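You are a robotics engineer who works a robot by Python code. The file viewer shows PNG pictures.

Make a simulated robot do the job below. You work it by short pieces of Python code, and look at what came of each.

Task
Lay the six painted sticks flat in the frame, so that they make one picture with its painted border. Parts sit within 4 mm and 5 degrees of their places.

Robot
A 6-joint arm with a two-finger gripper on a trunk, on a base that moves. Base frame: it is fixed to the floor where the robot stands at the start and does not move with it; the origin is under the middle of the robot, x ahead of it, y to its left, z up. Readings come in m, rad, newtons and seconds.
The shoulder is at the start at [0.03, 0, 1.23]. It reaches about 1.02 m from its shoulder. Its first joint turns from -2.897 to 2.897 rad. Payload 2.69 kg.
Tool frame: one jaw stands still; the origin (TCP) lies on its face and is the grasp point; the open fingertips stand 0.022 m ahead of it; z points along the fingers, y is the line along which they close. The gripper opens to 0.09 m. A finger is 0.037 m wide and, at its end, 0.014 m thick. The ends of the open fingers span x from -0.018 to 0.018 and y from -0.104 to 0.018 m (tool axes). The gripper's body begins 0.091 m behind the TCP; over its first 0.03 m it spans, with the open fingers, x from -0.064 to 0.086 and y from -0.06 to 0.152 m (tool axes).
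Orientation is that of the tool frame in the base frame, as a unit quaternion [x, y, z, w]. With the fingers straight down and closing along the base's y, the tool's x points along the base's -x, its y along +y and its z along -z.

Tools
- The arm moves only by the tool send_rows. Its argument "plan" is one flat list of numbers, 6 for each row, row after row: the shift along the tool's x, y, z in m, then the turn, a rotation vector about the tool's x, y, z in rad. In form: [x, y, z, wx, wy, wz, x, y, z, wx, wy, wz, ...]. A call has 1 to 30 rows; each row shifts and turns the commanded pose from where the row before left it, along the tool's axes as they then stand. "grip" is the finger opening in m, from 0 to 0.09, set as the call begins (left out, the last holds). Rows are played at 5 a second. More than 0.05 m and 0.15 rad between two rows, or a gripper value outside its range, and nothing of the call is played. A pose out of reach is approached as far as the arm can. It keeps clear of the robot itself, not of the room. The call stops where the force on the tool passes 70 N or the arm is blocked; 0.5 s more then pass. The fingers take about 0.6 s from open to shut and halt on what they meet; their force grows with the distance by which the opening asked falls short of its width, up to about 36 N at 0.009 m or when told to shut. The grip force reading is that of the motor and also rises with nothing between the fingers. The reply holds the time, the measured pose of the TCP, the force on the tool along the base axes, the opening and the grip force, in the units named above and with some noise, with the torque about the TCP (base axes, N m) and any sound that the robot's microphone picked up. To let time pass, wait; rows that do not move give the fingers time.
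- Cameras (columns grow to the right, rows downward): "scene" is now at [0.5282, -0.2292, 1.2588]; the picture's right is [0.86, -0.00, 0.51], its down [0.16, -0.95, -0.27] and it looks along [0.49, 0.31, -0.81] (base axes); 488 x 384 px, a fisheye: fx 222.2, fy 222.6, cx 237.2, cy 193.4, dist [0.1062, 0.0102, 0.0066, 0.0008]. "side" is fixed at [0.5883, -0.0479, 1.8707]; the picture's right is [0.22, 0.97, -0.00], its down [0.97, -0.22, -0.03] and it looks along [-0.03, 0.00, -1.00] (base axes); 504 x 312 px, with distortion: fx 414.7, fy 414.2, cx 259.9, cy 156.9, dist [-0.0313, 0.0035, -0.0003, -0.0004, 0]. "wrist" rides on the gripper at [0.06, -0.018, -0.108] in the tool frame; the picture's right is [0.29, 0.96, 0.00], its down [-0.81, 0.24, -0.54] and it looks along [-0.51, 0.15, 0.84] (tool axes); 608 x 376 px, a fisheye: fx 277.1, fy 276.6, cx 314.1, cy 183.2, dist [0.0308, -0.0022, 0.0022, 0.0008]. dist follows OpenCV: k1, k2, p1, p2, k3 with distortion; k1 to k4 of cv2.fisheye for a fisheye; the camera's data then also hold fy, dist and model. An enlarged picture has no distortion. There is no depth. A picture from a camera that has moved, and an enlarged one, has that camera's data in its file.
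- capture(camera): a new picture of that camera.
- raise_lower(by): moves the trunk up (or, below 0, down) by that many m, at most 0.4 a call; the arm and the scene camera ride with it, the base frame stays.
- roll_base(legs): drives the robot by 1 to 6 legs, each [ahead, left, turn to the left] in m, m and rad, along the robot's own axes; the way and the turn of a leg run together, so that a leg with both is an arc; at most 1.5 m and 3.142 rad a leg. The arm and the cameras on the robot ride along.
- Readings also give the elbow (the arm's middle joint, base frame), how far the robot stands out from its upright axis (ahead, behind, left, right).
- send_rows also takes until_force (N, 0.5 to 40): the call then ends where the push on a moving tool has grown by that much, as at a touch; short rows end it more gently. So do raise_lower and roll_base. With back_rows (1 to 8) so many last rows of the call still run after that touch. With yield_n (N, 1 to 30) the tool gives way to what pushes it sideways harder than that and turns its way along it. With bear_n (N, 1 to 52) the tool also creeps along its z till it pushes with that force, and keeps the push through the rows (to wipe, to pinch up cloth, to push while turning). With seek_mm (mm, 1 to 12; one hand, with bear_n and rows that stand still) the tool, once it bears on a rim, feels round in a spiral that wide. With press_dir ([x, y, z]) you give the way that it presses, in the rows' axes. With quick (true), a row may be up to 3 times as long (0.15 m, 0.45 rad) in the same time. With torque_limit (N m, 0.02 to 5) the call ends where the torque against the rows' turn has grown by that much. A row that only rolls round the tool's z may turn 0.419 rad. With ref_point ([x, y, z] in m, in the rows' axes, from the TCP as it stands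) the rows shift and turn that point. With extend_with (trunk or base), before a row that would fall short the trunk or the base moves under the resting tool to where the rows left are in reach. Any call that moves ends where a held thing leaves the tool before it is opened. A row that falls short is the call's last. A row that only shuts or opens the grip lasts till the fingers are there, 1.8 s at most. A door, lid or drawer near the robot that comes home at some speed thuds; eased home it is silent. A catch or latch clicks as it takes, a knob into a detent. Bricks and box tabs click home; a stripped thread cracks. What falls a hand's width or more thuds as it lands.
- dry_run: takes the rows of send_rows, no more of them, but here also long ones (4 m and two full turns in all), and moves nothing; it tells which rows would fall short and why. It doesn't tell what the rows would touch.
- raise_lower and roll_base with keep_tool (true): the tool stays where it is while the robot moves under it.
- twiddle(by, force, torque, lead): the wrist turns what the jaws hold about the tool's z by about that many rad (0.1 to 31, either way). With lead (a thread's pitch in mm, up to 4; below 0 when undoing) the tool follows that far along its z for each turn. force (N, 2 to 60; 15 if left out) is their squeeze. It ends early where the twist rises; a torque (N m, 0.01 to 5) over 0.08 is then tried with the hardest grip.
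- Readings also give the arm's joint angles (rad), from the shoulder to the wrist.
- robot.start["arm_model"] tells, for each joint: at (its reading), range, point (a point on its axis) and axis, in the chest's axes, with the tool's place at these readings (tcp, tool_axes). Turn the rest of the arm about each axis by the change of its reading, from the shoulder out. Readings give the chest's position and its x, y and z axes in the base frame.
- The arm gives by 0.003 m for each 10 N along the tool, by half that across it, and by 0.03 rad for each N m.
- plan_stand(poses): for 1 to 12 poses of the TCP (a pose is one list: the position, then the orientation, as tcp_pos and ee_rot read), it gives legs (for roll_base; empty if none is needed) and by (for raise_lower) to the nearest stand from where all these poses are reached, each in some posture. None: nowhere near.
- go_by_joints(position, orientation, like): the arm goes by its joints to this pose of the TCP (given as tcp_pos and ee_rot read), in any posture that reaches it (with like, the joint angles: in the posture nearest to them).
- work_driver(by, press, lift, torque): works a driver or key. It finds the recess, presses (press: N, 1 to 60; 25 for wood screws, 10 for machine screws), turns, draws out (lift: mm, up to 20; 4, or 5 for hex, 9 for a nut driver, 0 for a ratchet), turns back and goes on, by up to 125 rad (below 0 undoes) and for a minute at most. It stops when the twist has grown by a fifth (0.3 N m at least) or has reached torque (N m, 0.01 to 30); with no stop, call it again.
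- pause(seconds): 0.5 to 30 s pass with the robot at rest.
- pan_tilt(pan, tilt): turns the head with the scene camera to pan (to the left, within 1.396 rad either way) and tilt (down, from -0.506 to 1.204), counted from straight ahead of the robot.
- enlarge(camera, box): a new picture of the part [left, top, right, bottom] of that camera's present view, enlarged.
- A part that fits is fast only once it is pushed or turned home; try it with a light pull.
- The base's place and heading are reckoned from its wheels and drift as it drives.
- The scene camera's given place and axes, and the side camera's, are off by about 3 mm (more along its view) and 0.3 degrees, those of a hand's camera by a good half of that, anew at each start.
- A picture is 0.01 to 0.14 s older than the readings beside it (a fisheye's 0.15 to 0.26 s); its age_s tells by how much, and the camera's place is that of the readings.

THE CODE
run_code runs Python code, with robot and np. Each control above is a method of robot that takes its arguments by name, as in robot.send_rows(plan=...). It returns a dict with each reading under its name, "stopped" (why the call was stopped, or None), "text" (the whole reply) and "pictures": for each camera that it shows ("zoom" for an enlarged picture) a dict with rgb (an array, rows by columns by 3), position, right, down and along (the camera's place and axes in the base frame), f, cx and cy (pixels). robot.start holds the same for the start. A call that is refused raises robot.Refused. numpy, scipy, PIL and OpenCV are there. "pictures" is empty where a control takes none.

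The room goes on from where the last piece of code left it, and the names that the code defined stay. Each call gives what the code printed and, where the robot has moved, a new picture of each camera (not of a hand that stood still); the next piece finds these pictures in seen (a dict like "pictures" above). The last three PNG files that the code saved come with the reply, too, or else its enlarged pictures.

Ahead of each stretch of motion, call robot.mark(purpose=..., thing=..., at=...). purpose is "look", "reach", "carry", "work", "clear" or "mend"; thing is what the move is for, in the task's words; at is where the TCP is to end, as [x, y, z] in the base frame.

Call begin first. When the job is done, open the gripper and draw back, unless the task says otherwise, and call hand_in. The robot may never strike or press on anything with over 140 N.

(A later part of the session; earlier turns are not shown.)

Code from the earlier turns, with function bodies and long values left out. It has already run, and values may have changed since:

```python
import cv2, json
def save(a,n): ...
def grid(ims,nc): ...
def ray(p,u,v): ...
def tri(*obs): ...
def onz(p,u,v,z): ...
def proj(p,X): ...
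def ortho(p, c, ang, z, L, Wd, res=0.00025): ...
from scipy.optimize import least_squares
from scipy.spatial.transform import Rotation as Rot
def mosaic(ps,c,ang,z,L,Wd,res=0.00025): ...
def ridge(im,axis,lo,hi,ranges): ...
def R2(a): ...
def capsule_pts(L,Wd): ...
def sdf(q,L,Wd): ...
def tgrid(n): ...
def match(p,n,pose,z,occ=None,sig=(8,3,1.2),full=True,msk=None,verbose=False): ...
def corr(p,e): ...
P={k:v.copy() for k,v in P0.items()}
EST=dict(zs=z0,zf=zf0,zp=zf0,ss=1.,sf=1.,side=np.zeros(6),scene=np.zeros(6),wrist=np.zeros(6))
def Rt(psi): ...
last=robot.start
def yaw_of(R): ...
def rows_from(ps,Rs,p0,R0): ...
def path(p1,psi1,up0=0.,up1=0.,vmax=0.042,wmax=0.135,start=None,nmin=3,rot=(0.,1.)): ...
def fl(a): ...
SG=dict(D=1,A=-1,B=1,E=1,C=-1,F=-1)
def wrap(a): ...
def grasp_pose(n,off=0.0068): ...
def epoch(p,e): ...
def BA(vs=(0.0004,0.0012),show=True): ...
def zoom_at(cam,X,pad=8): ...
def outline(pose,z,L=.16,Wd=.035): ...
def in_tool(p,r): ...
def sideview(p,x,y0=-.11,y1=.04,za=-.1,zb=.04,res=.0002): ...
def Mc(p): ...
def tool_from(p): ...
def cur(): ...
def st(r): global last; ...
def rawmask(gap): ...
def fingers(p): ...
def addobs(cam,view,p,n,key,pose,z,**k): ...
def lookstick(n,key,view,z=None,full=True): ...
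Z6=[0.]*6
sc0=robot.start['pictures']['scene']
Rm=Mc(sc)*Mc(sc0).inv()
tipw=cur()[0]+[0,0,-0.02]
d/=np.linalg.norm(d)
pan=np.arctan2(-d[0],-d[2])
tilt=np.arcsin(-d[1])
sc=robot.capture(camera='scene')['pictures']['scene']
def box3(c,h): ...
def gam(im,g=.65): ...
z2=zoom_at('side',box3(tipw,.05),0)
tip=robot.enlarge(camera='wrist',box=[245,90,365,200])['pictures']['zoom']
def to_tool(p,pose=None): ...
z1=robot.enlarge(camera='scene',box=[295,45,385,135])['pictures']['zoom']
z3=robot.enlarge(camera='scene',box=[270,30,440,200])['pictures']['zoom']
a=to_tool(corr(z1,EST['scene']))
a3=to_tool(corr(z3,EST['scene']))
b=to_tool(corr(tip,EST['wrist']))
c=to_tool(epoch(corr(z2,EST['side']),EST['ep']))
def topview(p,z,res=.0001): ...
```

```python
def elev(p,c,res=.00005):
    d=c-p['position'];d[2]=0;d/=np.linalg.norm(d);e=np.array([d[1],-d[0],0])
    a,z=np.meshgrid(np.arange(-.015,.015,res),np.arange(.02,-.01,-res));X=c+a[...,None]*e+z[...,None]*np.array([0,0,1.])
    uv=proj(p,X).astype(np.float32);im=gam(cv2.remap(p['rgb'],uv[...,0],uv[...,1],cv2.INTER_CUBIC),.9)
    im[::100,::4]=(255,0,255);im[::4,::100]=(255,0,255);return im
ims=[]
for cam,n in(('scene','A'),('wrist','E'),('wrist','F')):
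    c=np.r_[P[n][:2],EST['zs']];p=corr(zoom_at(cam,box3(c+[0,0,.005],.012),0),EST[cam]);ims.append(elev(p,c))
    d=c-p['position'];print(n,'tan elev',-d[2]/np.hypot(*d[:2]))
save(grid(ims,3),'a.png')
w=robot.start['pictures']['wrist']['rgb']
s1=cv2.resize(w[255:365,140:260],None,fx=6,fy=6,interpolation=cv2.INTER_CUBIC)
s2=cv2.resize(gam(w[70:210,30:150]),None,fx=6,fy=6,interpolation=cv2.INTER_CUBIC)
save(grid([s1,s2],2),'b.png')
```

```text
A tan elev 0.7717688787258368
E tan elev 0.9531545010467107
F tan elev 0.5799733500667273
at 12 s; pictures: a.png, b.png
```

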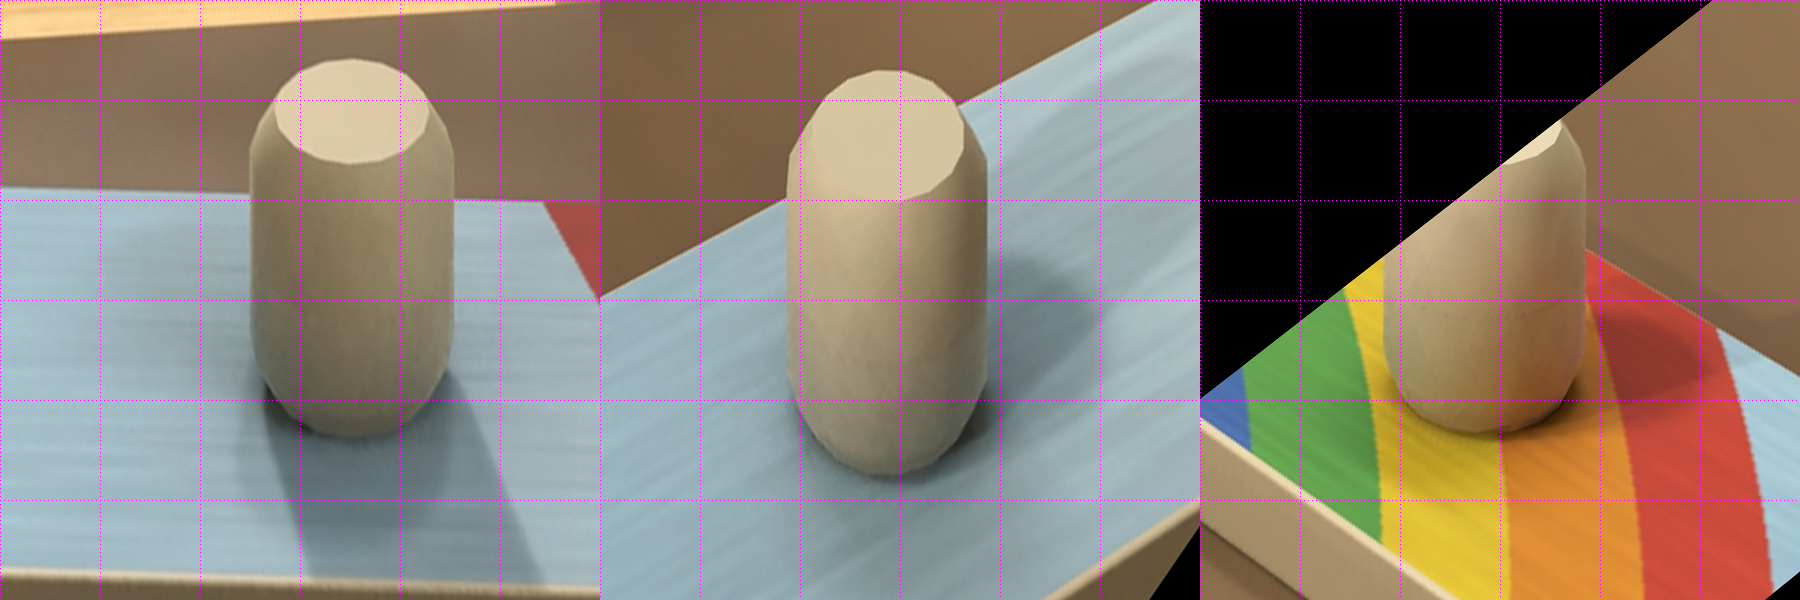

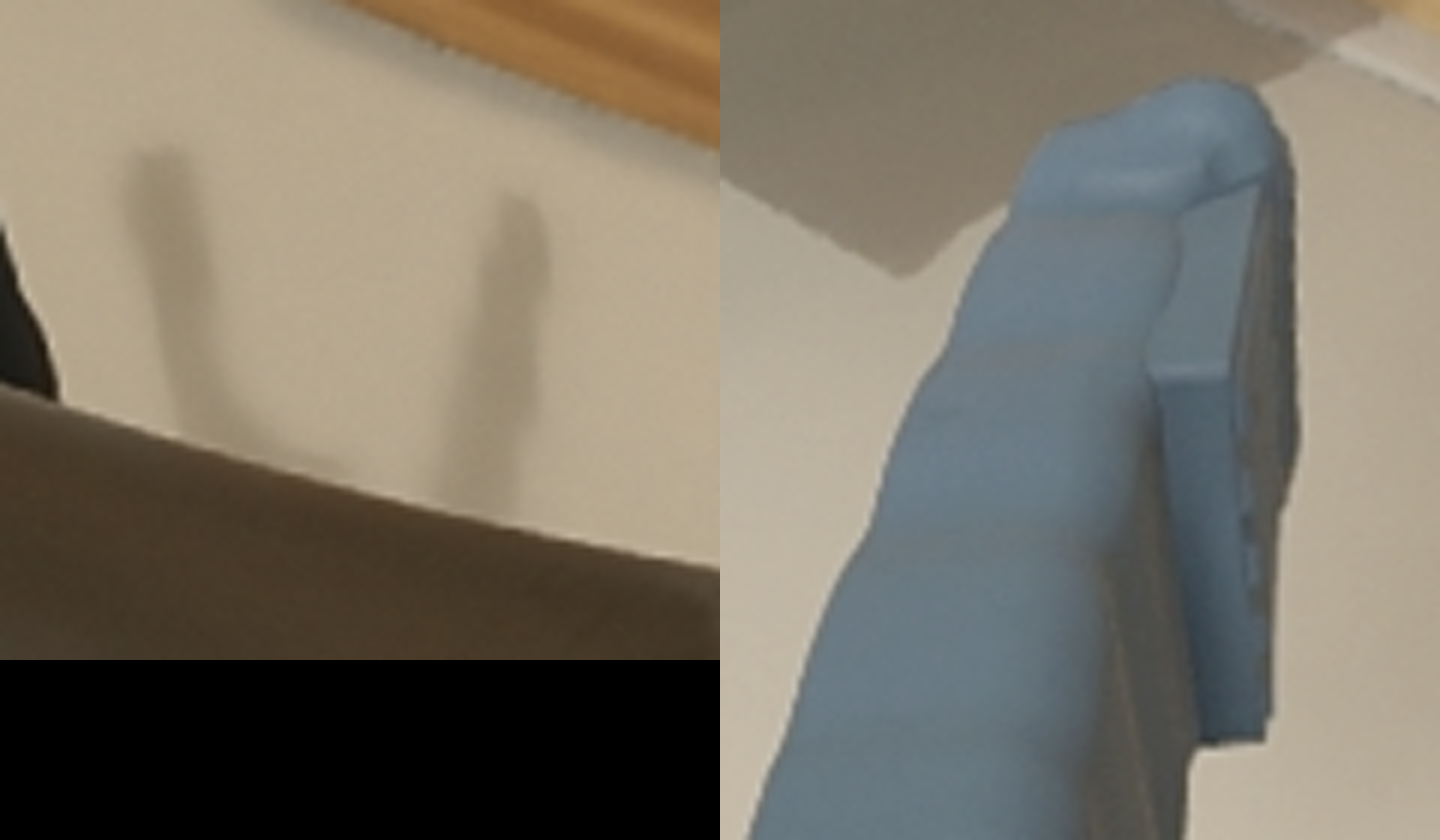

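```python
TH=np.radians(27);KT=np.array([0,-0.00945,0.0177])
def Rg(psi): return Rt(psi)*Rot.from_rotvec([-TH,0,0])
def yaw_of(R):
    x=R.as_matrix()[:,0];return wrap(np.arctan2(x[1],x[0])-np.pi)
def curK():
    p,R=cur();return p+R.apply(KT),R
def tcp_of(k,psi): return fl(np.round(np.array(k)-Rg(psi).apply(KT),4))
def kpath(k1,psi1,d0=None,d1=None,vmax=0.040,wmax=0.135,start=None,nmin=3,rot=(0.,1.),Rend=None):
    k0,R0=start if start is not None else curK();k1=np.array(k1,float);psi0=yaw_of(R0)
    t=np.linspace(0,1,600)[:,None]
    c0=k0+d0 if d0 is not None else k0+(k1-k0)/3;c1=k1+d1 if d1 is not None else k1-(k1-k0)/3
    B=(1-t)**3*k0+3*(1-t)**2*t*c0+3*(1-t)*t**2*c1+t**3*k1
    u=np.clip((t[:,0]-rot[0])/(rot[1]-rot[0]),0,1);u=u*u*(3-2*u)
    tilt=(R0*Rg(psi0).inv()).as_rotvec();ang=np.hypot(psi1-psi0,np.linalg.norm(tilt))
    cost=np.r_[0,np.cumsum(((np.linalg.norm(np.diff(B,axis=0),axis=1)/vmax)**4+(ang*np.diff(u)/wmax)**4)**.25+1e-9)]
    n=nmin
    while True:
        w=np.minimum(1,np.minimum(np.arange(n)+.6,n-np.arange(n)-.5)/2.5)
        if w.sum()>=cost[-1]:break
        n+=1
    s=np.cumsum(w)/w.sum()*cost[-1]
    ks_=np.stack([np.interp(s,cost,B[:,i]) for i in range(3)],-1);us=np.interp(s,cost,u)
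    te=np.zeros(3) if Rend is None else Rend
    Rs=[Rot.from_rotvec(tilt*(1-k)+te*k)*Rg(psi0+(psi1-psi0)*k) for k in us]
    return rows_from([k-R.apply(KT) for k,R in zip(ks_,Rs)],Rs,k0-R0.apply(KT),R0)
def ydir(psi): return np.array([-np.sin(psi),np.cos(psi),0])
UP=np.array([0,0,1.])
def pick_pose(n):
    psi=wrap(P[n][2]+(0 if SG[n]>0 else np.pi)-np.pi/2);return np.r_[P[n][:2],EST['zs']],psi
k,psi=pick_pose('D');kh=k+UP*0.02-ydir(psi)*0.002
robot.mark(purpose='mend',thing='first painted stick (cloud side)',at=tcp_of(kh,psi))
pl=kpath(kh,psi,d0=UP*.025,d1=UP*.01,rot=(.15,1))
print(robot.dry_run(plan=pl)['text'])
r=st(robot.send_rows(plan=pl,grip=0.013))
r=st(robot.pan_tilt(pan=0.25,tilt=0.3))
r=st(robot.raise_lower(by=-0.26,keep_tool=True));print(r['text'])
```

```text
every row is in reach
t 13.9 pos [0.6851, -0.345, 0.9046] [-36.11  22.34 -15.71] cam [ 0.6842 -0.3453  0.9055] [-36.14  22.46 -15.68] F [0.1, -0.6, -0.1] T [0.02, 0.0, 0.0] gap 0.013 0.1 stop None
t 15.2 pos [0.685, -0.3452, 0.9048] [-36.21  22.36 -15.62] cam [ 0.6841 -0.3454  0.9057] [-36.17  22.37 -15.66] F [-0.4, 0.1, 0.3] T [0.01, 0.0, 0.0] gap 0.013 0.1 stop None
t 19.6 pos [0.6847, -0.3447, 0.9068] [-36.23  22.32 -15.73] cam [ 0.6852 -0.3453  0.908 ] [-36.11  22.43 -15.75] F [0.5, -0.8, 0.3] T [0.01, -0.02, 0.03] gap 0.013 0.1 stop None
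clock: 19.6
tcp_pos: [0.6847, -0.3447, 0.9068]
ee_rot: [0.277, 0.932, 0.224, 0.068]
ft_force: [0.5, -0.8, 0.3]
torque: [0.01, -0.02, 0.03]
finger_gap: 0.013
finger_force: 0.1
joint angles: [0.773, 0.641, 0.0, 1.447, 0.499, 1.194, -0.417]
elbow: [0.3754, -0.1932, 1.2736]
trunk travel left (down, up): [-0.038, 0.502]
robot x, y, heading: [0.1483, -0.0031, 0.003]
stands out: [0.591, 0.27, 0.27, 0.499]
chest position: [0.1518, -0.0017, 0.9695]
chest axes: [[1.0, 0.0001, -0.0027], [-0.0001, 1.0, 0.0021], [0.0027, -0.0021, 1.0]]
head pan, tilt: [0.251, 0.302]
at 20 s; pictures: scene, wrist, side
```

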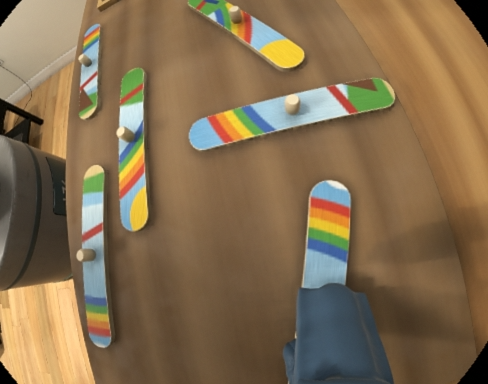

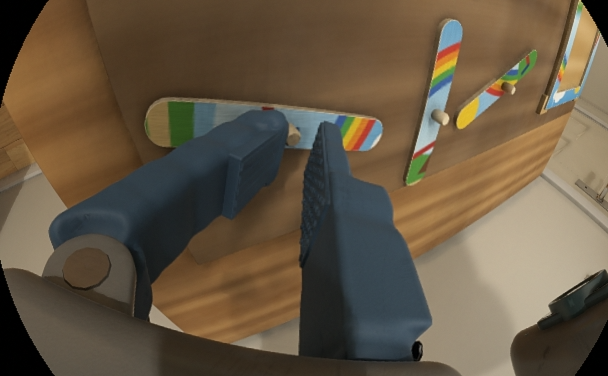

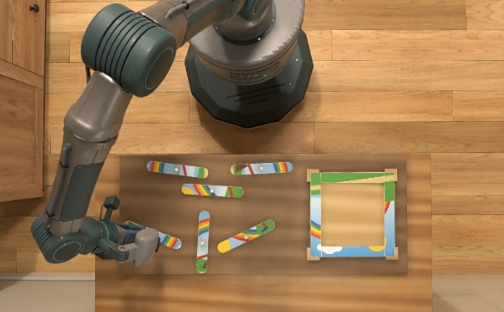

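```python
P['D2']=P['D'].copy()
p=lookstick('D','D2',3);lookstick('E','E',3);lookstick('F','F',3);BA()
ev=EST['wrist']+EST['views'][('wrist',3)]
def true_tool(pw,e):   # tool pose that goes with a corrected wrist camera
    a=corr(pw,e);b=to_tool(corr(pw,EST['wrist']),tool_from(pw));R=Mc(a)*Mc(b).inv();return a['position']-R.apply(b['position']),R
TT=true_tool(p,ev)
so=[]
for n,key in(('D','D2'),('E','E'),('F','F'),('C','C'),('A','A')):
    q=zoom_at('scene',outline(P[key],EST['zs']))
    m=match(corr(q,EST['scene']),n,P[key],EST['zs'],sig=(10,6,3,1.2),verbose=True,msk=(lambda q:q[...,0]>0.02) if n=='D' else None,full=n!='D')
    if m and m[2]<5: so.append((q,key,m))
def f(e):
    return np.concatenate([(np.array([onz(corr(q,e),*uv,EST['zs'])[:2] for uv in m[1]])-((m[0]*EST['ss'])@R2(P[key][2]).T+P[key][:2])).ravel() for q,key,m in so])*1e3
s=least_squares(f,EST['scene'],x_scale=1e-3);print(s.x*1e3,np.std(s.fun))
CT={'wrist':to_tool(corr(p,ev),TT),'scene':to_tool(corr(so[0][0],s.x),TT)}
print(CT['wrist']['position'],CT['scene']['position'])
kk=TT[1].inv().apply(np.r_[P['D2'][:2],EST['zs']]-TT[0]);print('knob in tool',kk,'in level frame',Rot.from_rotvec([-TH,0,0]).apply(kk-KT))
```

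```text
D shift [ 2.4918 -1.1756] [ 0.0159  0.0002  0.0013  0.0093 -0.0002  0.    ] err 3.1 6
E shift [-2.1015 -3.1202] [ 0.0161  0.0014  0.0027  0.0168 -0.0006  0.    ] err 2.0 8
F shift [-4.026   4.2099] [ 0.025  -0.0045 -0.0023  0.0173  0.0009  0.    ] err 2.0 8
rms 0.045587054854583274 z,scale [0.8674 0.8734 0.8734 1.0013 1.0022] [0.0011 0.0011 0.0101 0.002  0.0021] ep [-0.0015 -0.0007  0.0008]
side [ 0.13 -0.15 -3.63 -0.28 -0.58  1.17] sd [1.29 1.64 1.94 1.35 1.07 2.05]
scene [-2.14  3.28  2.95  2.77  9.41 -3.99] sd [1.22 1.   1.25 1.58 1.37 1.97]
wrist [-1.    0.62 -2.65  0.3   3.86  1.02] sd [0.93 1.12 1.24 0.89 1.33 1.62]
A [ 0.5416 -0.2489 -1.9246] [1.34 1.04 2.23]
B [ 0.5845 -0.0489  1.3947] [1.41 1.07 2.23]
C [ 0.6104 -0.1769 -1.8616] [1.32 1.01 2.23]
D [ 0.683  -0.3453  1.003 ] [1.27 1.03 2.23]
D2 [ 0.6832 -0.3445  1.0042] [1.27 1.02 2.34]
E [ 0.7271 -0.2271  2.8691] [1.27 1.   2.22]
F [ 0.7364 -0.1216 -1.3526] [1.31 1.03 2.21]
fr [ 0.7417  0.14   -0.2217] [1.56 1.25 2.15]
('scene', 0) [-0.05  0.08  0.03  0.16  0.54 -0.23]
('wrist', 0) [0.06 0.   0.06 0.5  2.   1.23]
('wrist', 2) [-0.07  0.49 -0.15 -0.88  0.45 -0.18]
('wrist', 3) [-0.06 -0.45  0.02  0.42 -1.83 -0.89]
bad []
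D shift [ 0.8281 -2.2282] [ 0.0281  0.0037 -0.0037  0.0281  0.      0.    ] err 1.9 4
E shift [-2.9937 -3.642 ] [ 0.0295  0.0018 -0.002   0.0316 -0.0001  0.    ] err 2.1 8
F shift [-4.899   5.5228] [ 0.0342 -0.0011 -0.0032  0.0309 -0.0006  0.    ] err 2.1 8
C shift [-4.3641 -0.7042] [ 0.0317  0.0033  0.0002  0.023  -0.0006  0.    ] err 2.5 8
A shift [-1.779  -1.8521] [0.0283 0.0037 0.0016 0.0106 0.0006 0.    ] err 3.7 8
[-3.1975  5.4453  6.5779  0.0222  9.4596 -5.0318] 0.05877080470043794
[ 0.0606 -0.0192 -0.1106] [ 0.0279  0.0795 -0.0676]
knob in tool [ 0.002  -0.0184  0.0357] in level frame [0.002  0.0002 0.0201]
at 20 s; pictures: 125_zoom.png, 127_zoom.png, 129_zoom.png
```

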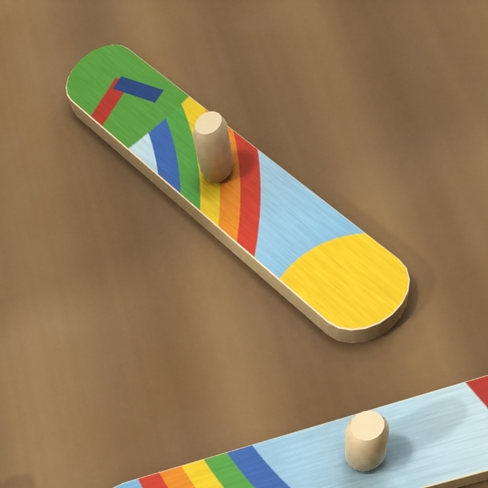

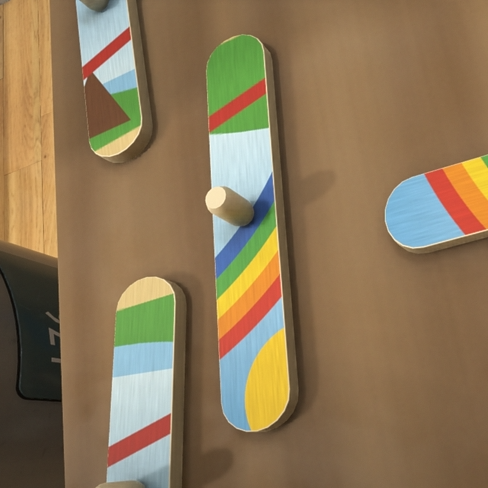

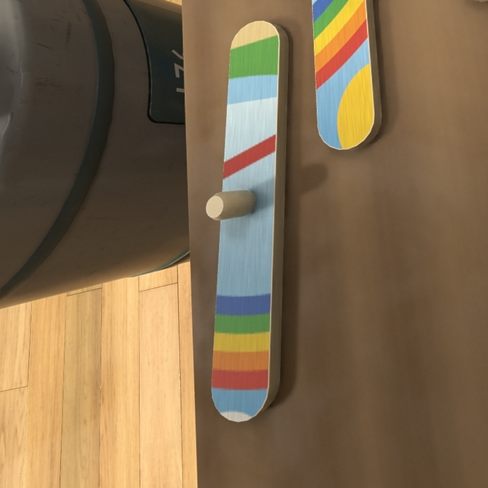

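```python
EW0=np.array([0.14,0.51,-1.43,0.54,4.68,2.61])*1e-3
def retool(q,old,new):
    R=Mc(new)*Mc(old).inv();o=dict(q);o['position']=R.apply(q['position']-old['position'])+new['position']
    for k in('right','down','along'):o[k]=R.apply(q[k])
    return o
nw=to_tool(corr(p,EW0),tool_from(p));CT={'scene':retool(CT['scene'],CT['wrist'],nw),'wrist':nw}
KT=np.array([0,-0.0104,0.0177])
RL=Rot.from_rotvec([-TH,0,0])   # tool -> level frame (x, y horizontal, z down)
def lrow(x,y,z): return fl(RL.inv().apply([x,y,z]))+[0.,0.,0.]
k,psi=pick_pose('D')
robot.mark(purpose='reach',thing='first painted stick (cloud side)',at=tcp_of(k,psi))
pl=lrow(.0008,.0016,.003)+lrow(.0007,.0013,.0045)+lrow(.0003,.0005,.004)+lrow(0,0,.003)+lrow(0,0,.0015)+lrow(0,0,.0008)*10+lrow(0,0,-.0003)+Z6
r=st(robot.send_rows(plan=pl,until_force=2.5,back_rows=2))
def lev(p,cam):
    # picture with its camera put in a level frame at the grasp point: x along tool y, z up
    q=dict(p);A=np.array([[0,1,0],[1,0,0],[0,0,-1.]])@RL.as_matrix()
    q['position']=A@(CT[cam]['position']-KT)
    for k in('right','down','along'):q[k]=A@CT[cam][k]
    return q
def zoom_lev(cam,X,pad=8):
    p=lev(robot.capture(camera=cam)['pictures'][cam],cam);uv=proj(p,np.array(X));h,w=p['rgb'].shape[:2]
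    lo=np.maximum(uv.min(0)-pad,0);hi=np.minimum(uv.max(0)+pad,[w,h])
    if (hi-lo).min()<20:return None
    return lev(robot.enlarge(camera=cam,box=[int(lo[0]),int(lo[1]),int(hi[0]),int(hi[1])])['pictures']['zoom'],cam)
def inhand(n,g=(0,0,0),a=0.,verbose=False):
    a0=0 if SG[n]>0 else np.pi;pose=np.array([g[0],g[1],a0+a]);ms=[]
    for cam in('wrist','scene'):
        p=zoom_lev(cam,outline(pose,g[2]))
        m=match(p,n,pose,g[2],occ=fingers(p) if cam=='wrist' else None,sig=(8,4,2,1.2),full=cam=='wrist',msk=(lambda q:q[...,0]*SG[n]>0.026) if cam=='scene' else None,verbose=verbose)
        if m and m[2]<6: ms.append((p,m))
        else: print('no match',cam)
    def f(x):
        R=Rot.from_rotvec(x[3:])*Rot.from_euler('z',a0);r=[]
        for p,m in ms:
            X=R.apply(np.c_[m[0]*1.002,np.zeros(len(m[0]))])+x[:3]
            r+= [np.cross(Xi-p['position'],ray(p,*uv)[1]) for Xi,uv in zip(X,m[1])]
        return np.concatenate(r)*1e3
    s=least_squares(f,np.r_[g,0,0,a],x_scale=1e-3)
    print(n,'in hand: along, across, up mm',np.round(s.x[:3]*1e3,2),'roll,pitch,yaw deg',np.round(np.degrees(s.x[3:]),2),'rms',round(np.std(s.fun),3),[round(m[2],1) for p,m in ms])
    return s.x
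h=inhand('D',verbose=True)
tip=robot.enlarge(camera='wrist',box=[245,90,365,200])['pictures']['zoom'];save(gam(tip['rgb']),'a.png')
```

```text
t 22.4 pos [0.6845, -0.3419, 0.8902] [-36.21  22.36 -15.62] cam [ 0.6844 -0.3417  0.8912] [-36.23  22.34 -15.83] F [0.1, -0.7, 0.5] T [-0.01, 0.02, -0.02] gap 0.013 0.1 stop None
    ['a touch in row 7; it went on from row 16']
D shift [5.5423 0.7437] [-0.0042 -0.0235  0.0189 -0.0084  0.1076  0.    ] err 29.0 4
no match wrist
D shift [1.321  1.2008] [-0.0363 -0.0078  0.0078 -0.0363  0.      0.    ] err 2.3 4
D in hand: along, across, up mm [-0.32  0.14 -4.62] roll,pitch,yaw deg [0.   0.   0.46] rms 0.0 [2.3]
at 22 s; pictures: scene, wrist, side, a.png
```

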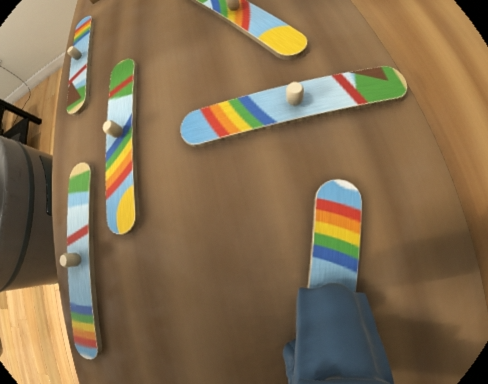

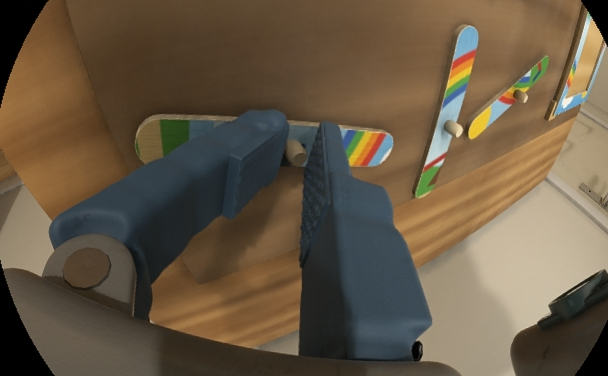

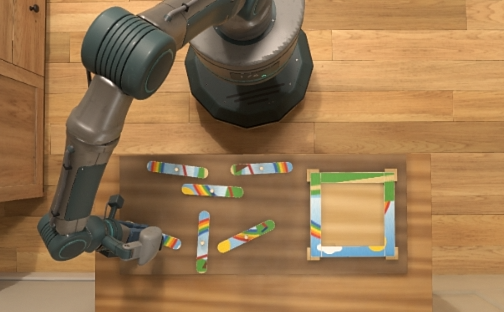

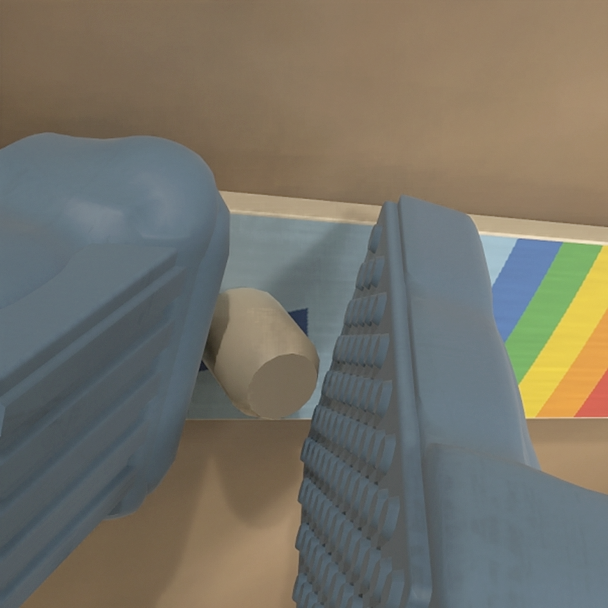

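```python
h=inhand('D',g=(0,0,-.0046),verbose=True)
r=st(robot.send_rows(plan=lrow(0,0,.0005)+lrow(0,0,.001)+lrow(0,0,.0008),grip=0.009))
tip0=robot.enlarge(camera='wrist',box=[245,90,365,200])['pictures']['zoom']
h=inhand('D',g=(0,0,-.0023))
r=st(robot.send_rows(plan=Z6*2,grip=0.0))
h=inhand('D',g=h[:3])
tip=robot.enlarge(camera='wrist',box=[245,90,365,200])['pictures']['zoom'];save(gam(grid([tip0['rgb'],tip['rgb']],2)),'a.png')
```

```text
D shift [ 0.2975 -0.9371] [ 0.0133 -0.0056  0.0107  0.0098  0.0023  0.    ] err 2.7 5
D shift [-0.3203  0.1525] [ 0.0018 -0.0079  0.0079  0.0018  0.      0.    ] err 2.3 4
D in hand: along, across, up mm [-0.44  0.03 -3.2 ] roll,pitch,yaw deg [0.92 0.27 0.61] rms 0.161 [2.7, 2.3]
t 23.7 pos [0.6839, -0.3417, 0.8882] [-36.21  22.36 -15.62] cam [ 0.6835 -0.3417  0.8888] [-36.21  22.43 -15.69] F [0.9, -0.6, 0.9] T [-0.04, -0.03, -0.01] gap 0.0085 0.1 stop None
D in hand: along, across, up mm [ 0.09 -0.11 -1.49] roll,pitch,yaw deg [0.94 0.32 0.61] rms 0.169 [2.9, 2.1]
t 24.5 pos [0.6842, -0.3418, 0.888] [-36.12  22.49 -15.64] cam [ 0.6842 -0.343   0.8887] [-36.26  22.61 -15.64] F [0.2, -0.3, -0.1] T [0.03, -0.06, 0.03] gap 0.0061 35.8 stop None
    ['mean force: [0.06, -0.08, 0.85]']
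D in hand: along, across, up mm [ 0.72 -0.49 -1.13] roll,pitch,yaw deg [0.92 1.06 0.76] rms 0.184 [3.1, 2.1]
at 25 s; pictures: scene, wrist, side, a.png
```

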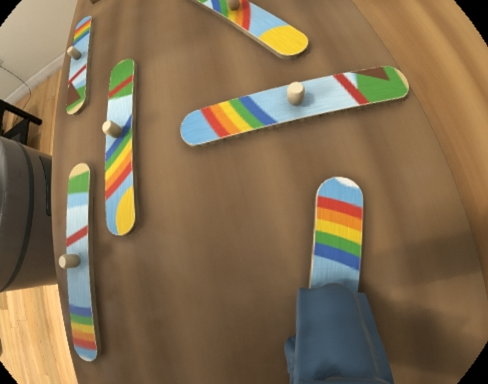

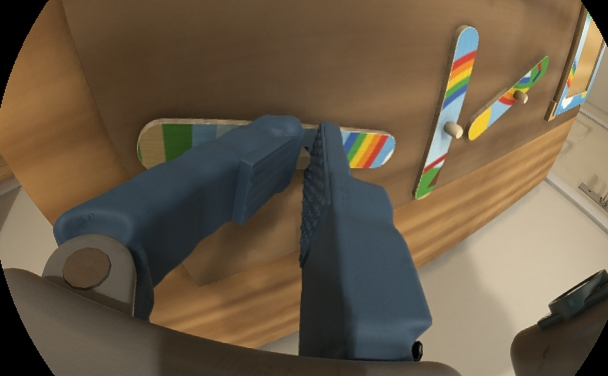

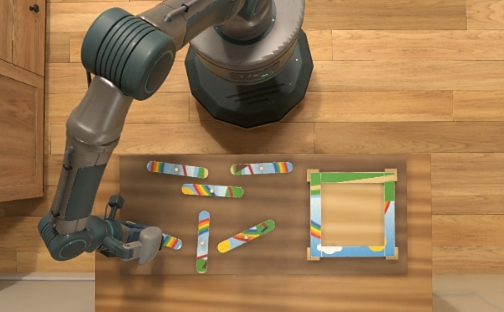

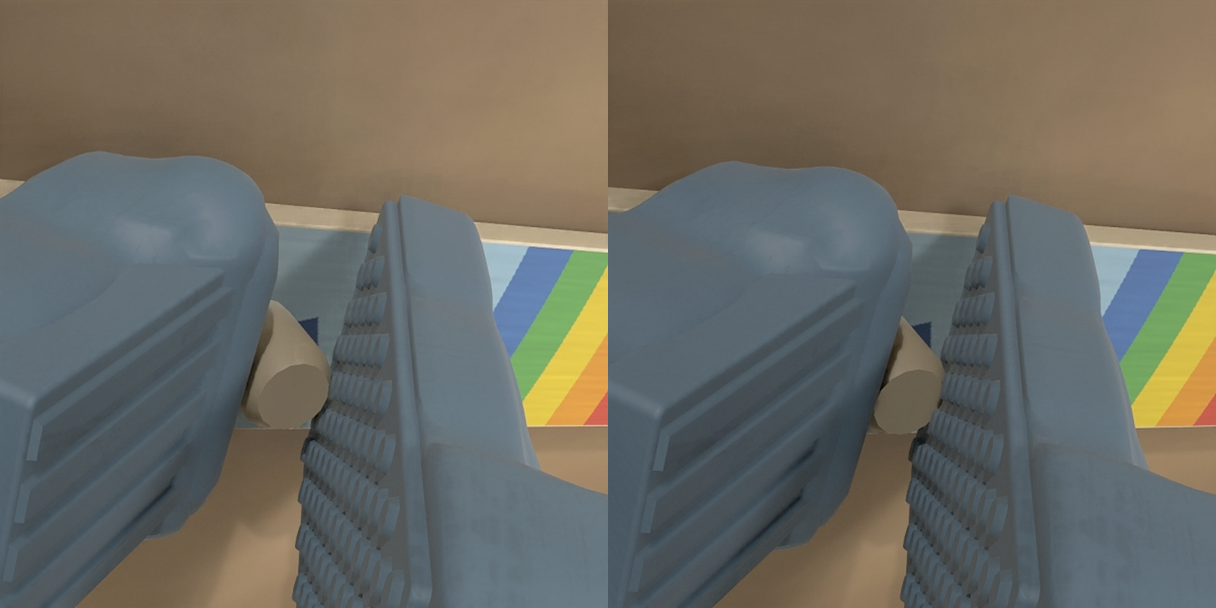

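```python
ORDER='DABECF'
def slot(n,off=0.):
    i=ORDER.index(n);f=P['fr'];c=f[:2]+R2(f[2])@[0,(i-2.5)*0.0254+off]
    return np.r_[c,EST['zf']],wrap(f[2]+(0 if SG[n]>0 else np.pi)-np.pi/2)
ks_,ps_=slot('D')
robot.mark(purpose='carry',thing='first painted stick (cloud side)',at=tcp_of(ks_,ps_))
r=st(robot.send_rows(plan=lrow(0,0,-.004)+lrow(0,0,-.010)+lrow(0,0,-.012)+lrow(0,0,-.006)+Z6))
h=inhand('D',g=h[:3],verbose=True)
pl=kpath(slot('D',.004)[0]+UP*.018,ps_,d0=UP*.04,d1=UP*.06);print(len(pl)//6,robot.dry_run(plan=pl)['text'])
```

```text
t 25.5 pos [0.6826, -0.3419, 0.9173] [-36.19  22.25 -15.58] cam [ 0.6829 -0.3416  0.9186] [-36.18  22.39 -15.68] F [1.1, 0.6, 0.3] T [-0.04, 0.02, 0.04] gap 0.0002 27.7 stop stopped in row 4: the held thing left the tool; the commanded pose is now the measured one
    ['stopped in row 4: the held thing left the tool; the commanded pose is now the measured one']
D shift [ 4.9917 -3.4695] [-0.0246 -0.3493  0.0145 -1.9014  0.1669  0.    ] err 15.6 5
no match wrist
D shift [-1.2532  3.1444] [ 0.0235  0.04   -0.04    0.0235  0.      0.    ] err 34.4 4
no match scene
Traceback (most recent call last):
  File "code25", line 9, in <module>
    h=inhand('D',g=h[:3],verbose=True)
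  File "code23", line 39, in inhand
    s=least_squares(f,np.r_[g,0,0,a],x_scale=1e-3)
  File "code23", line 38, in f
    return np.concatenate(r)*1e3
           ~~~~~~~~~~~~~~^^^
ValueError: need at least one array to concatenate
at 26 s; pictures: scene, wrist, side, 160_zoom.png, 162_zoom.png
```

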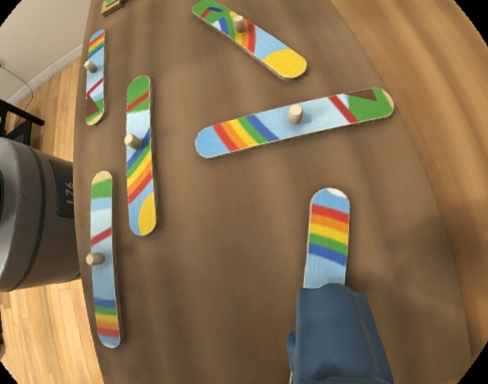

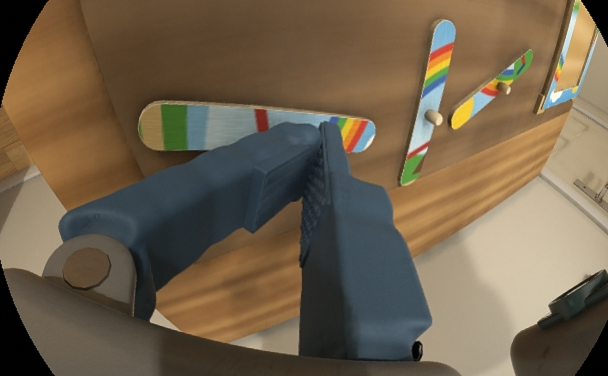

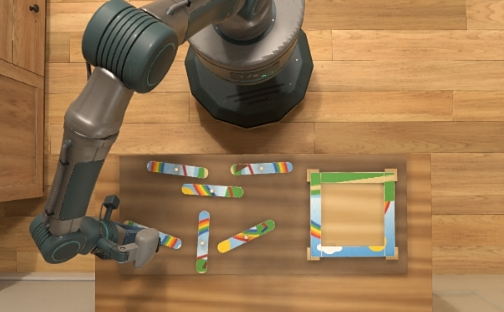

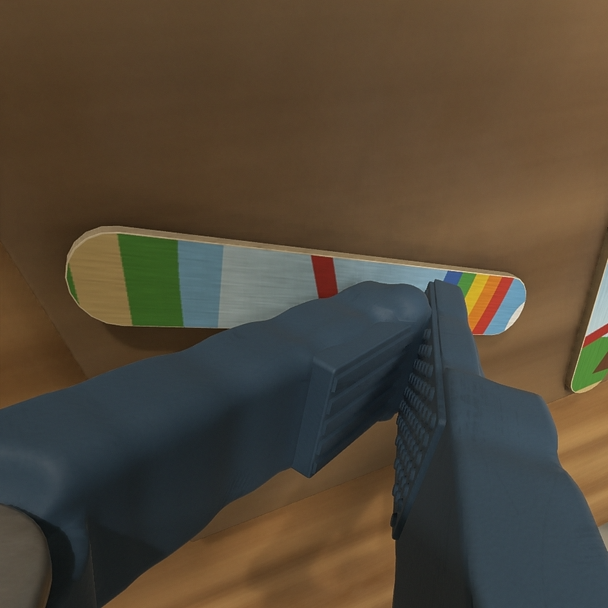

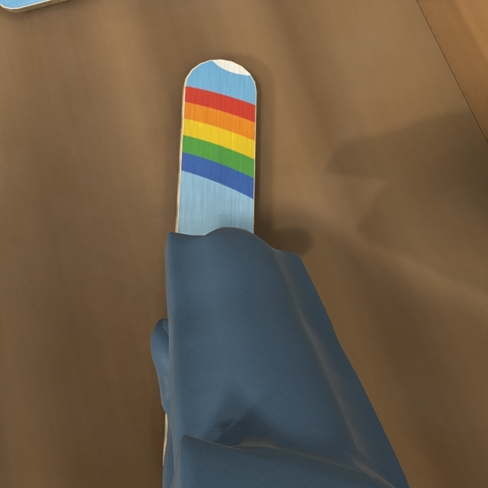

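```python
kc,Rc=curK();print(kc)
h=inhand('D',g=(0.0,0,-.031),verbose=True)
ps=robot.capture(camera='scene')['pictures']['scene'];pl_=lev(ps,'scene')
zt=h[2]-0.004
q=zoom_lev('scene',outline(np.array([.01,-.07,0]),zt,.14,.15))
o=ortho(q,[.01,-.07],0,zt,.16,.16,.0002).astype(float)
lo,hi=np.percentile(o[300:700,200:600],[1,99]);o=np.clip((o-lo)/(hi-lo),0,1)*255
tip=robot.enlarge(camera='wrist',box=[245,90,365,200])['pictures']['zoom']
z1=robot.enlarge(camera='scene',box=[262,290,342,370])['pictures']['zoom']
save(grid([o.astype(np.uint8),gam(tip['rgb']),gam(z1['rgb'])],3),'a.png')
```

```text
[ 0.6823 -0.3426  0.8981]
D shift [ 1.1553 -0.3392] [-0.0354  0.0358  0.0247 -0.2528  0.0789  0.    ] err 11.2 8
no match wrist
D shift [-1.3737 -0.4234] [ 0.024  -0.0085  0.0085  0.024   0.      0.    ] err 1.9 4
D in hand: along, across, up mm [ -0.41   0.17 -27.82] roll,pitch,yaw deg [0.   0.   0.47] rms 0.0 [1.9]
at 26 s; pictures: none, as the robot has not moved
```

View /workdir/runs/start0/a.png

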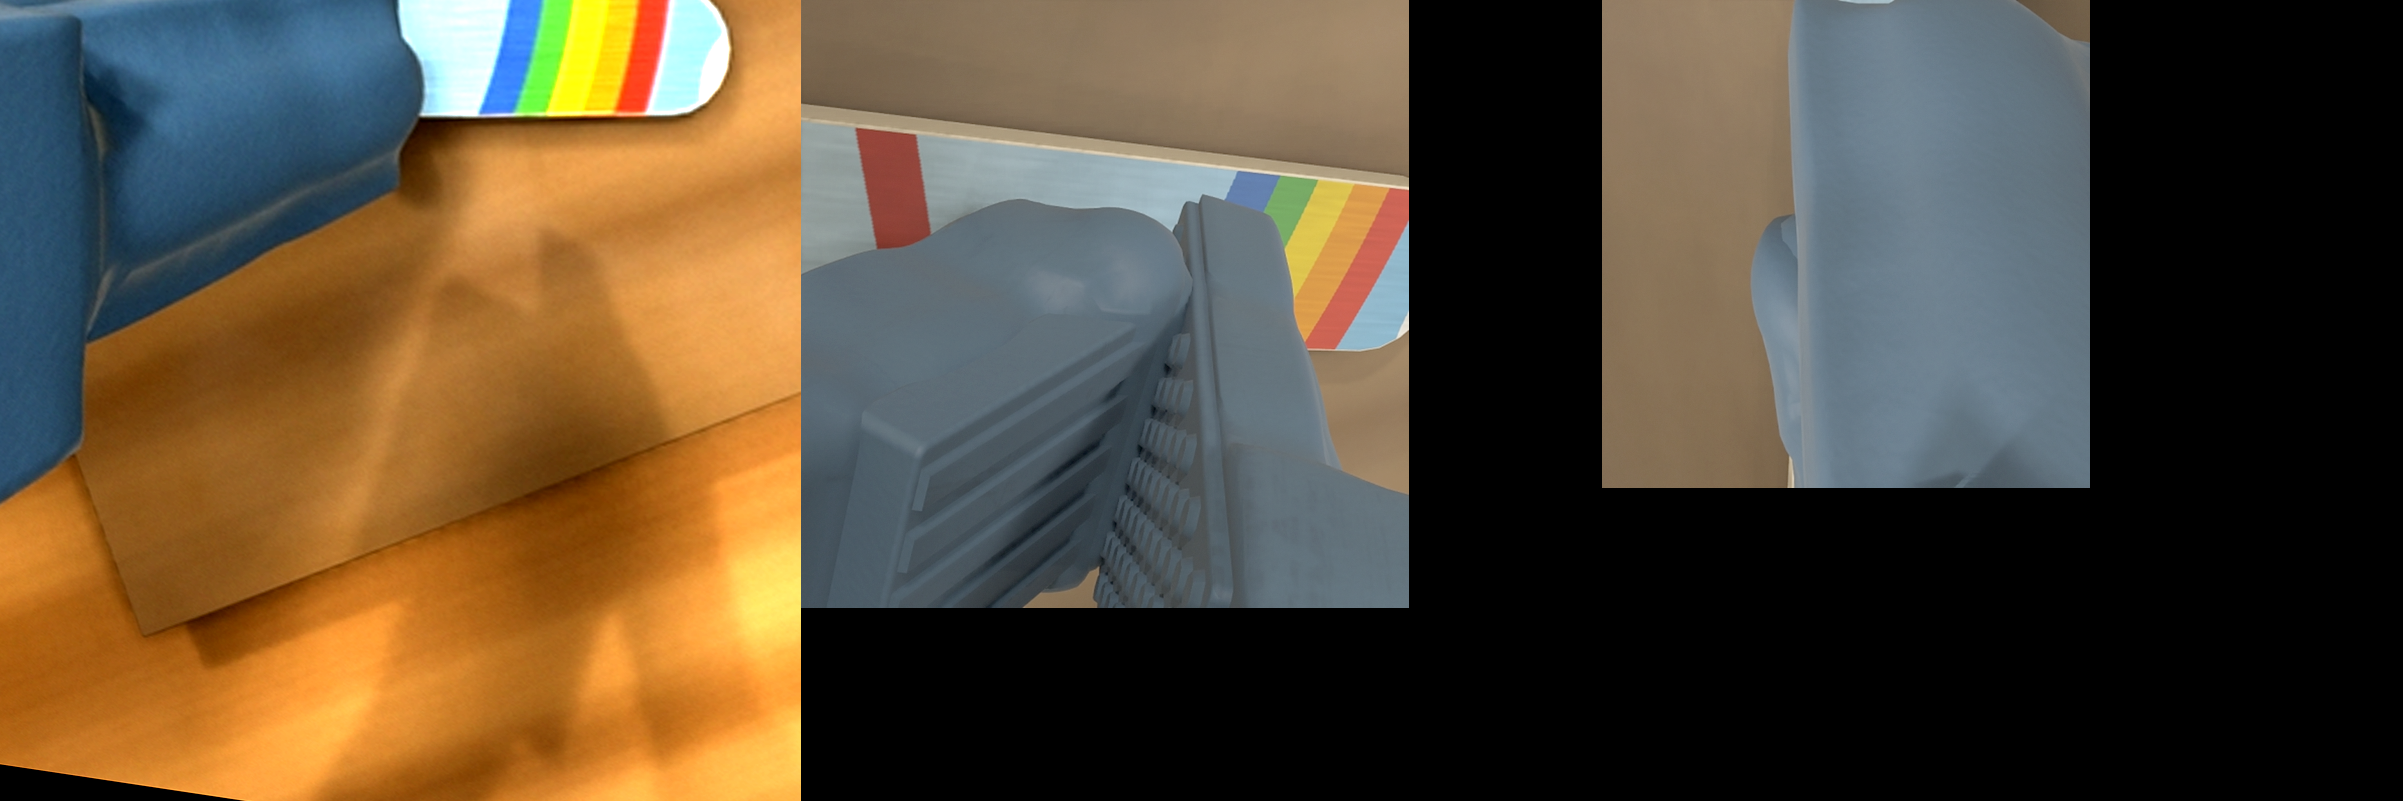

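```python
k,psi=pick_pose('D')
robot.mark(purpose='mend',thing='first painted stick (cloud side)',at=tcp_of(k,psi))
r=st(robot.send_rows(plan=lrow(0,.0004,.004)+lrow(0,.0004,.007)+lrow(0,.0002,.004)+Z6,grip=0.0105))
h=inhand('D',g=(-0.0014,0,-.017),verbose=True)
tip=robot.enlarge(camera='wrist',box=[245,90,365,200])['pictures']['zoom']
raw=robot.capture(camera='wrist')['pictures']['wrist']['rgb'].copy();raw[rawmask(last['finger_gap'])>0,0]=150
save(gam(grid([tip['rgb'],cv2.resize(raw,None,fx=1.6,fy=1.6)],2)),'a.png')
```

```text
t 26.5 pos [0.6837, -0.3407, 0.902] [-36.08  22.42 -15.49] cam [ 0.6831 -0.3401  0.9023] [-36.25  22.58 -15.63] F [-0.3, -0.6, -0.1] T [0.01, -0.02, 0.0] gap 0.0109 0.1 stop None
D shift [-0.806   0.2774] [-0.0176 -0.0075  0.0093 -0.022   0.0028  0.    ] err 3.0 5
D shift [ 1.1182 -0.1707] [-0.0158 -0.008   0.008  -0.0158  0.      0.    ] err 1.9 4
D in hand: along, across, up mm [ -1.08  -0.77 -19.34] roll,pitch,yaw deg [0.35 0.2  0.49] rms 0.039 [3.0, 1.9]
at 26 s; pictures: scene, wrist, side, a.png
```

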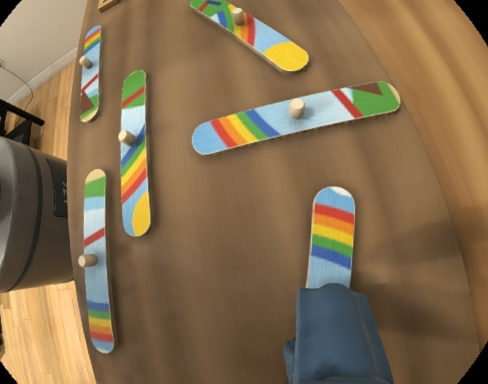

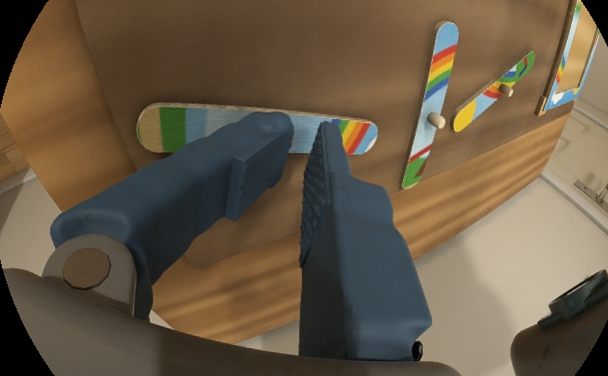

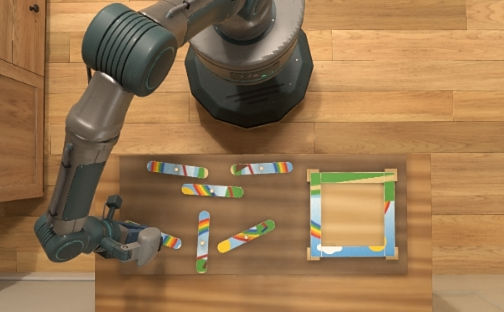

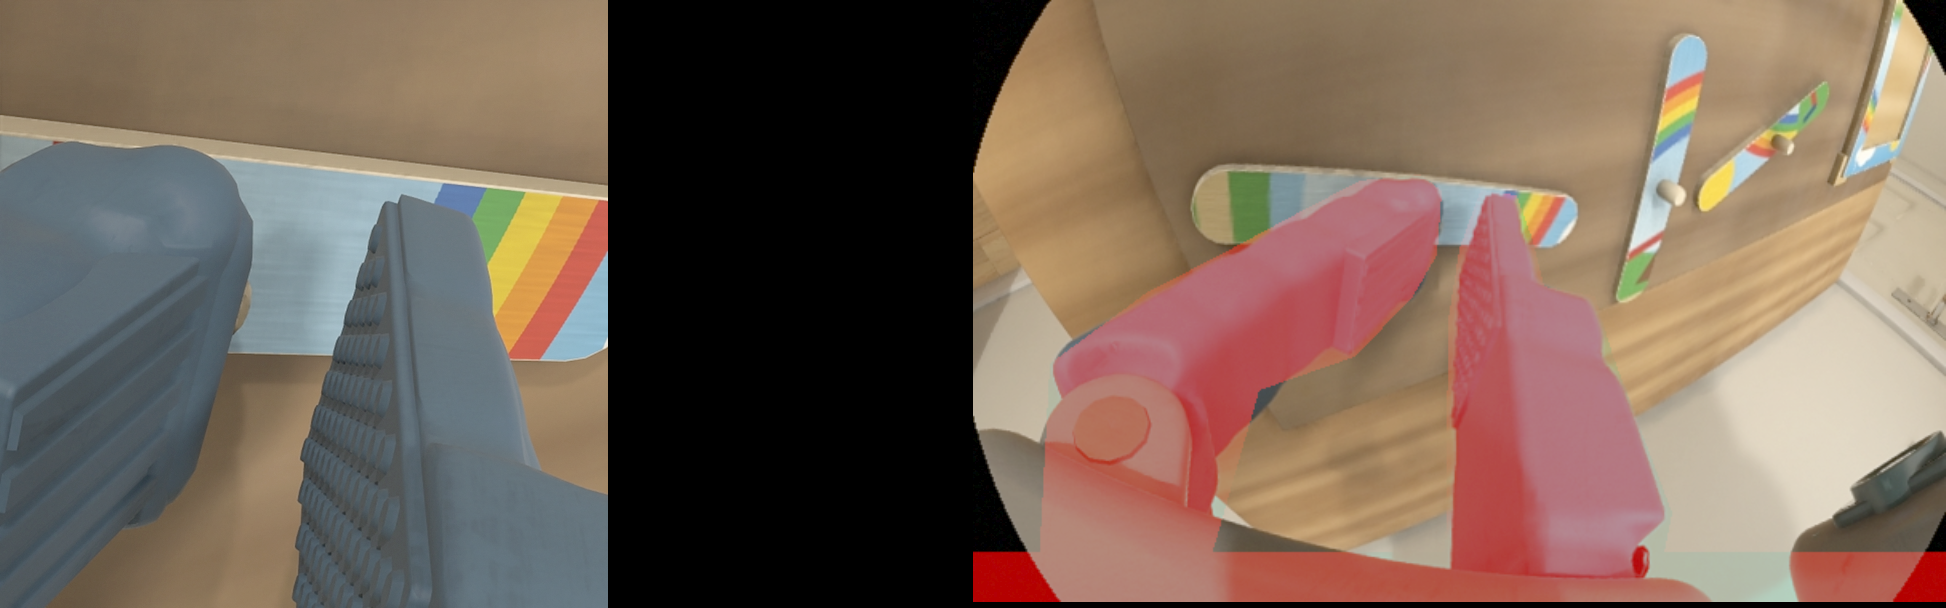

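```python
def rawmask(gap):
    m=np.zeros((376,608),np.uint8);dx=(0.022-gap)*2300;dy=(0.022-gap)*850
    cv2.fillPoly(m,[np.array([(317,119),(339,122),(349,150),(356,179),(388,185),(399,222),(436,320),(425,376),(295,376),(297,200),(304,155)],np.int32)],1)
    mv=np.array([(216,103),(258,100),(271,110),(269,150),(256,178),(225,216),(170,260),(140,376),(40,376),(42,222),(100,176),(148,146),(180,124)],float)
    k=np.clip(np.linalg.norm(mv-[88,267],axis=1)/225,0,1)[:,None]*(mv[:,1:]<300)
    cv2.fillPoly(m,[np.round(mv+k*[dx,dy]).astype(np.int32)],1);m[345:]=1
    return m
pl=lrow(-.0004,.0003,.003)+lrow(-.0003,0,.0045)+lrow(0,0,.003)+lrow(0,0,.0015)+lrow(0,0,.0008)*9+lrow(0,0,-.0001)+Z6
r=st(robot.send_rows(plan=pl,until_force=2.5,back_rows=2))
h=inhand('D',g=(-0.001,0,-.0015))
tip0=robot.enlarge(camera='wrist',box=[255,105,345,195])['pictures']['zoom']
if h[2]>-0.003:
    r=st(robot.send_rows(plan=lrow(0,0,.0007)+lrow(0,0,.0005)+Z6*2,grip=0.0062))
    h=inhand('D',g=(-0.001,0,0))
tip=robot.enlarge(camera='wrist',box=[255,105,345,195])['pictures']['zoom'];save(gam(grid([tip0['rgb'],tip['rgb']],2)),'a.png')
```

```text
t 29.4 pos [0.6845, -0.3418, 0.8871] [-36.08  22.42 -15.49] cam [ 0.6833 -0.3411  0.8891] [-36.17  22.53 -15.52] F [-0.2, 0.0, 0.1] T [-0.05, -0.02, -0.02] gap 0.0109 0.0 stop None
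    ['a touch in row 10; it went on from row 14']
D in hand: along, across, up mm [-0.99  0.17 -1.78] roll,pitch,yaw deg [0.79 0.36 0.6 ] rms 0.174 [2.8, 2.3]
t 30.6 pos [0.685, -0.3414, 0.8874] [-36.19  22.4  -15.5 ] cam [ 0.6841 -0.3413  0.8864] [-36.38  22.55 -15.67] F [-0.2, -1.4, 3.9] T [-0.04, -0.05, -0.01] gap 0.0077 5.5 stop None
    ['mean force: [0.47, -0.89, 3.37]']
D in hand: along, across, up mm [ 0.31  0.25 -1.02] roll,pitch,yaw deg [0.71 0.35 0.8 ] rms 0.166 [2.6, 2.1]
at 31 s; pictures: scene, wrist, side, a.png
```

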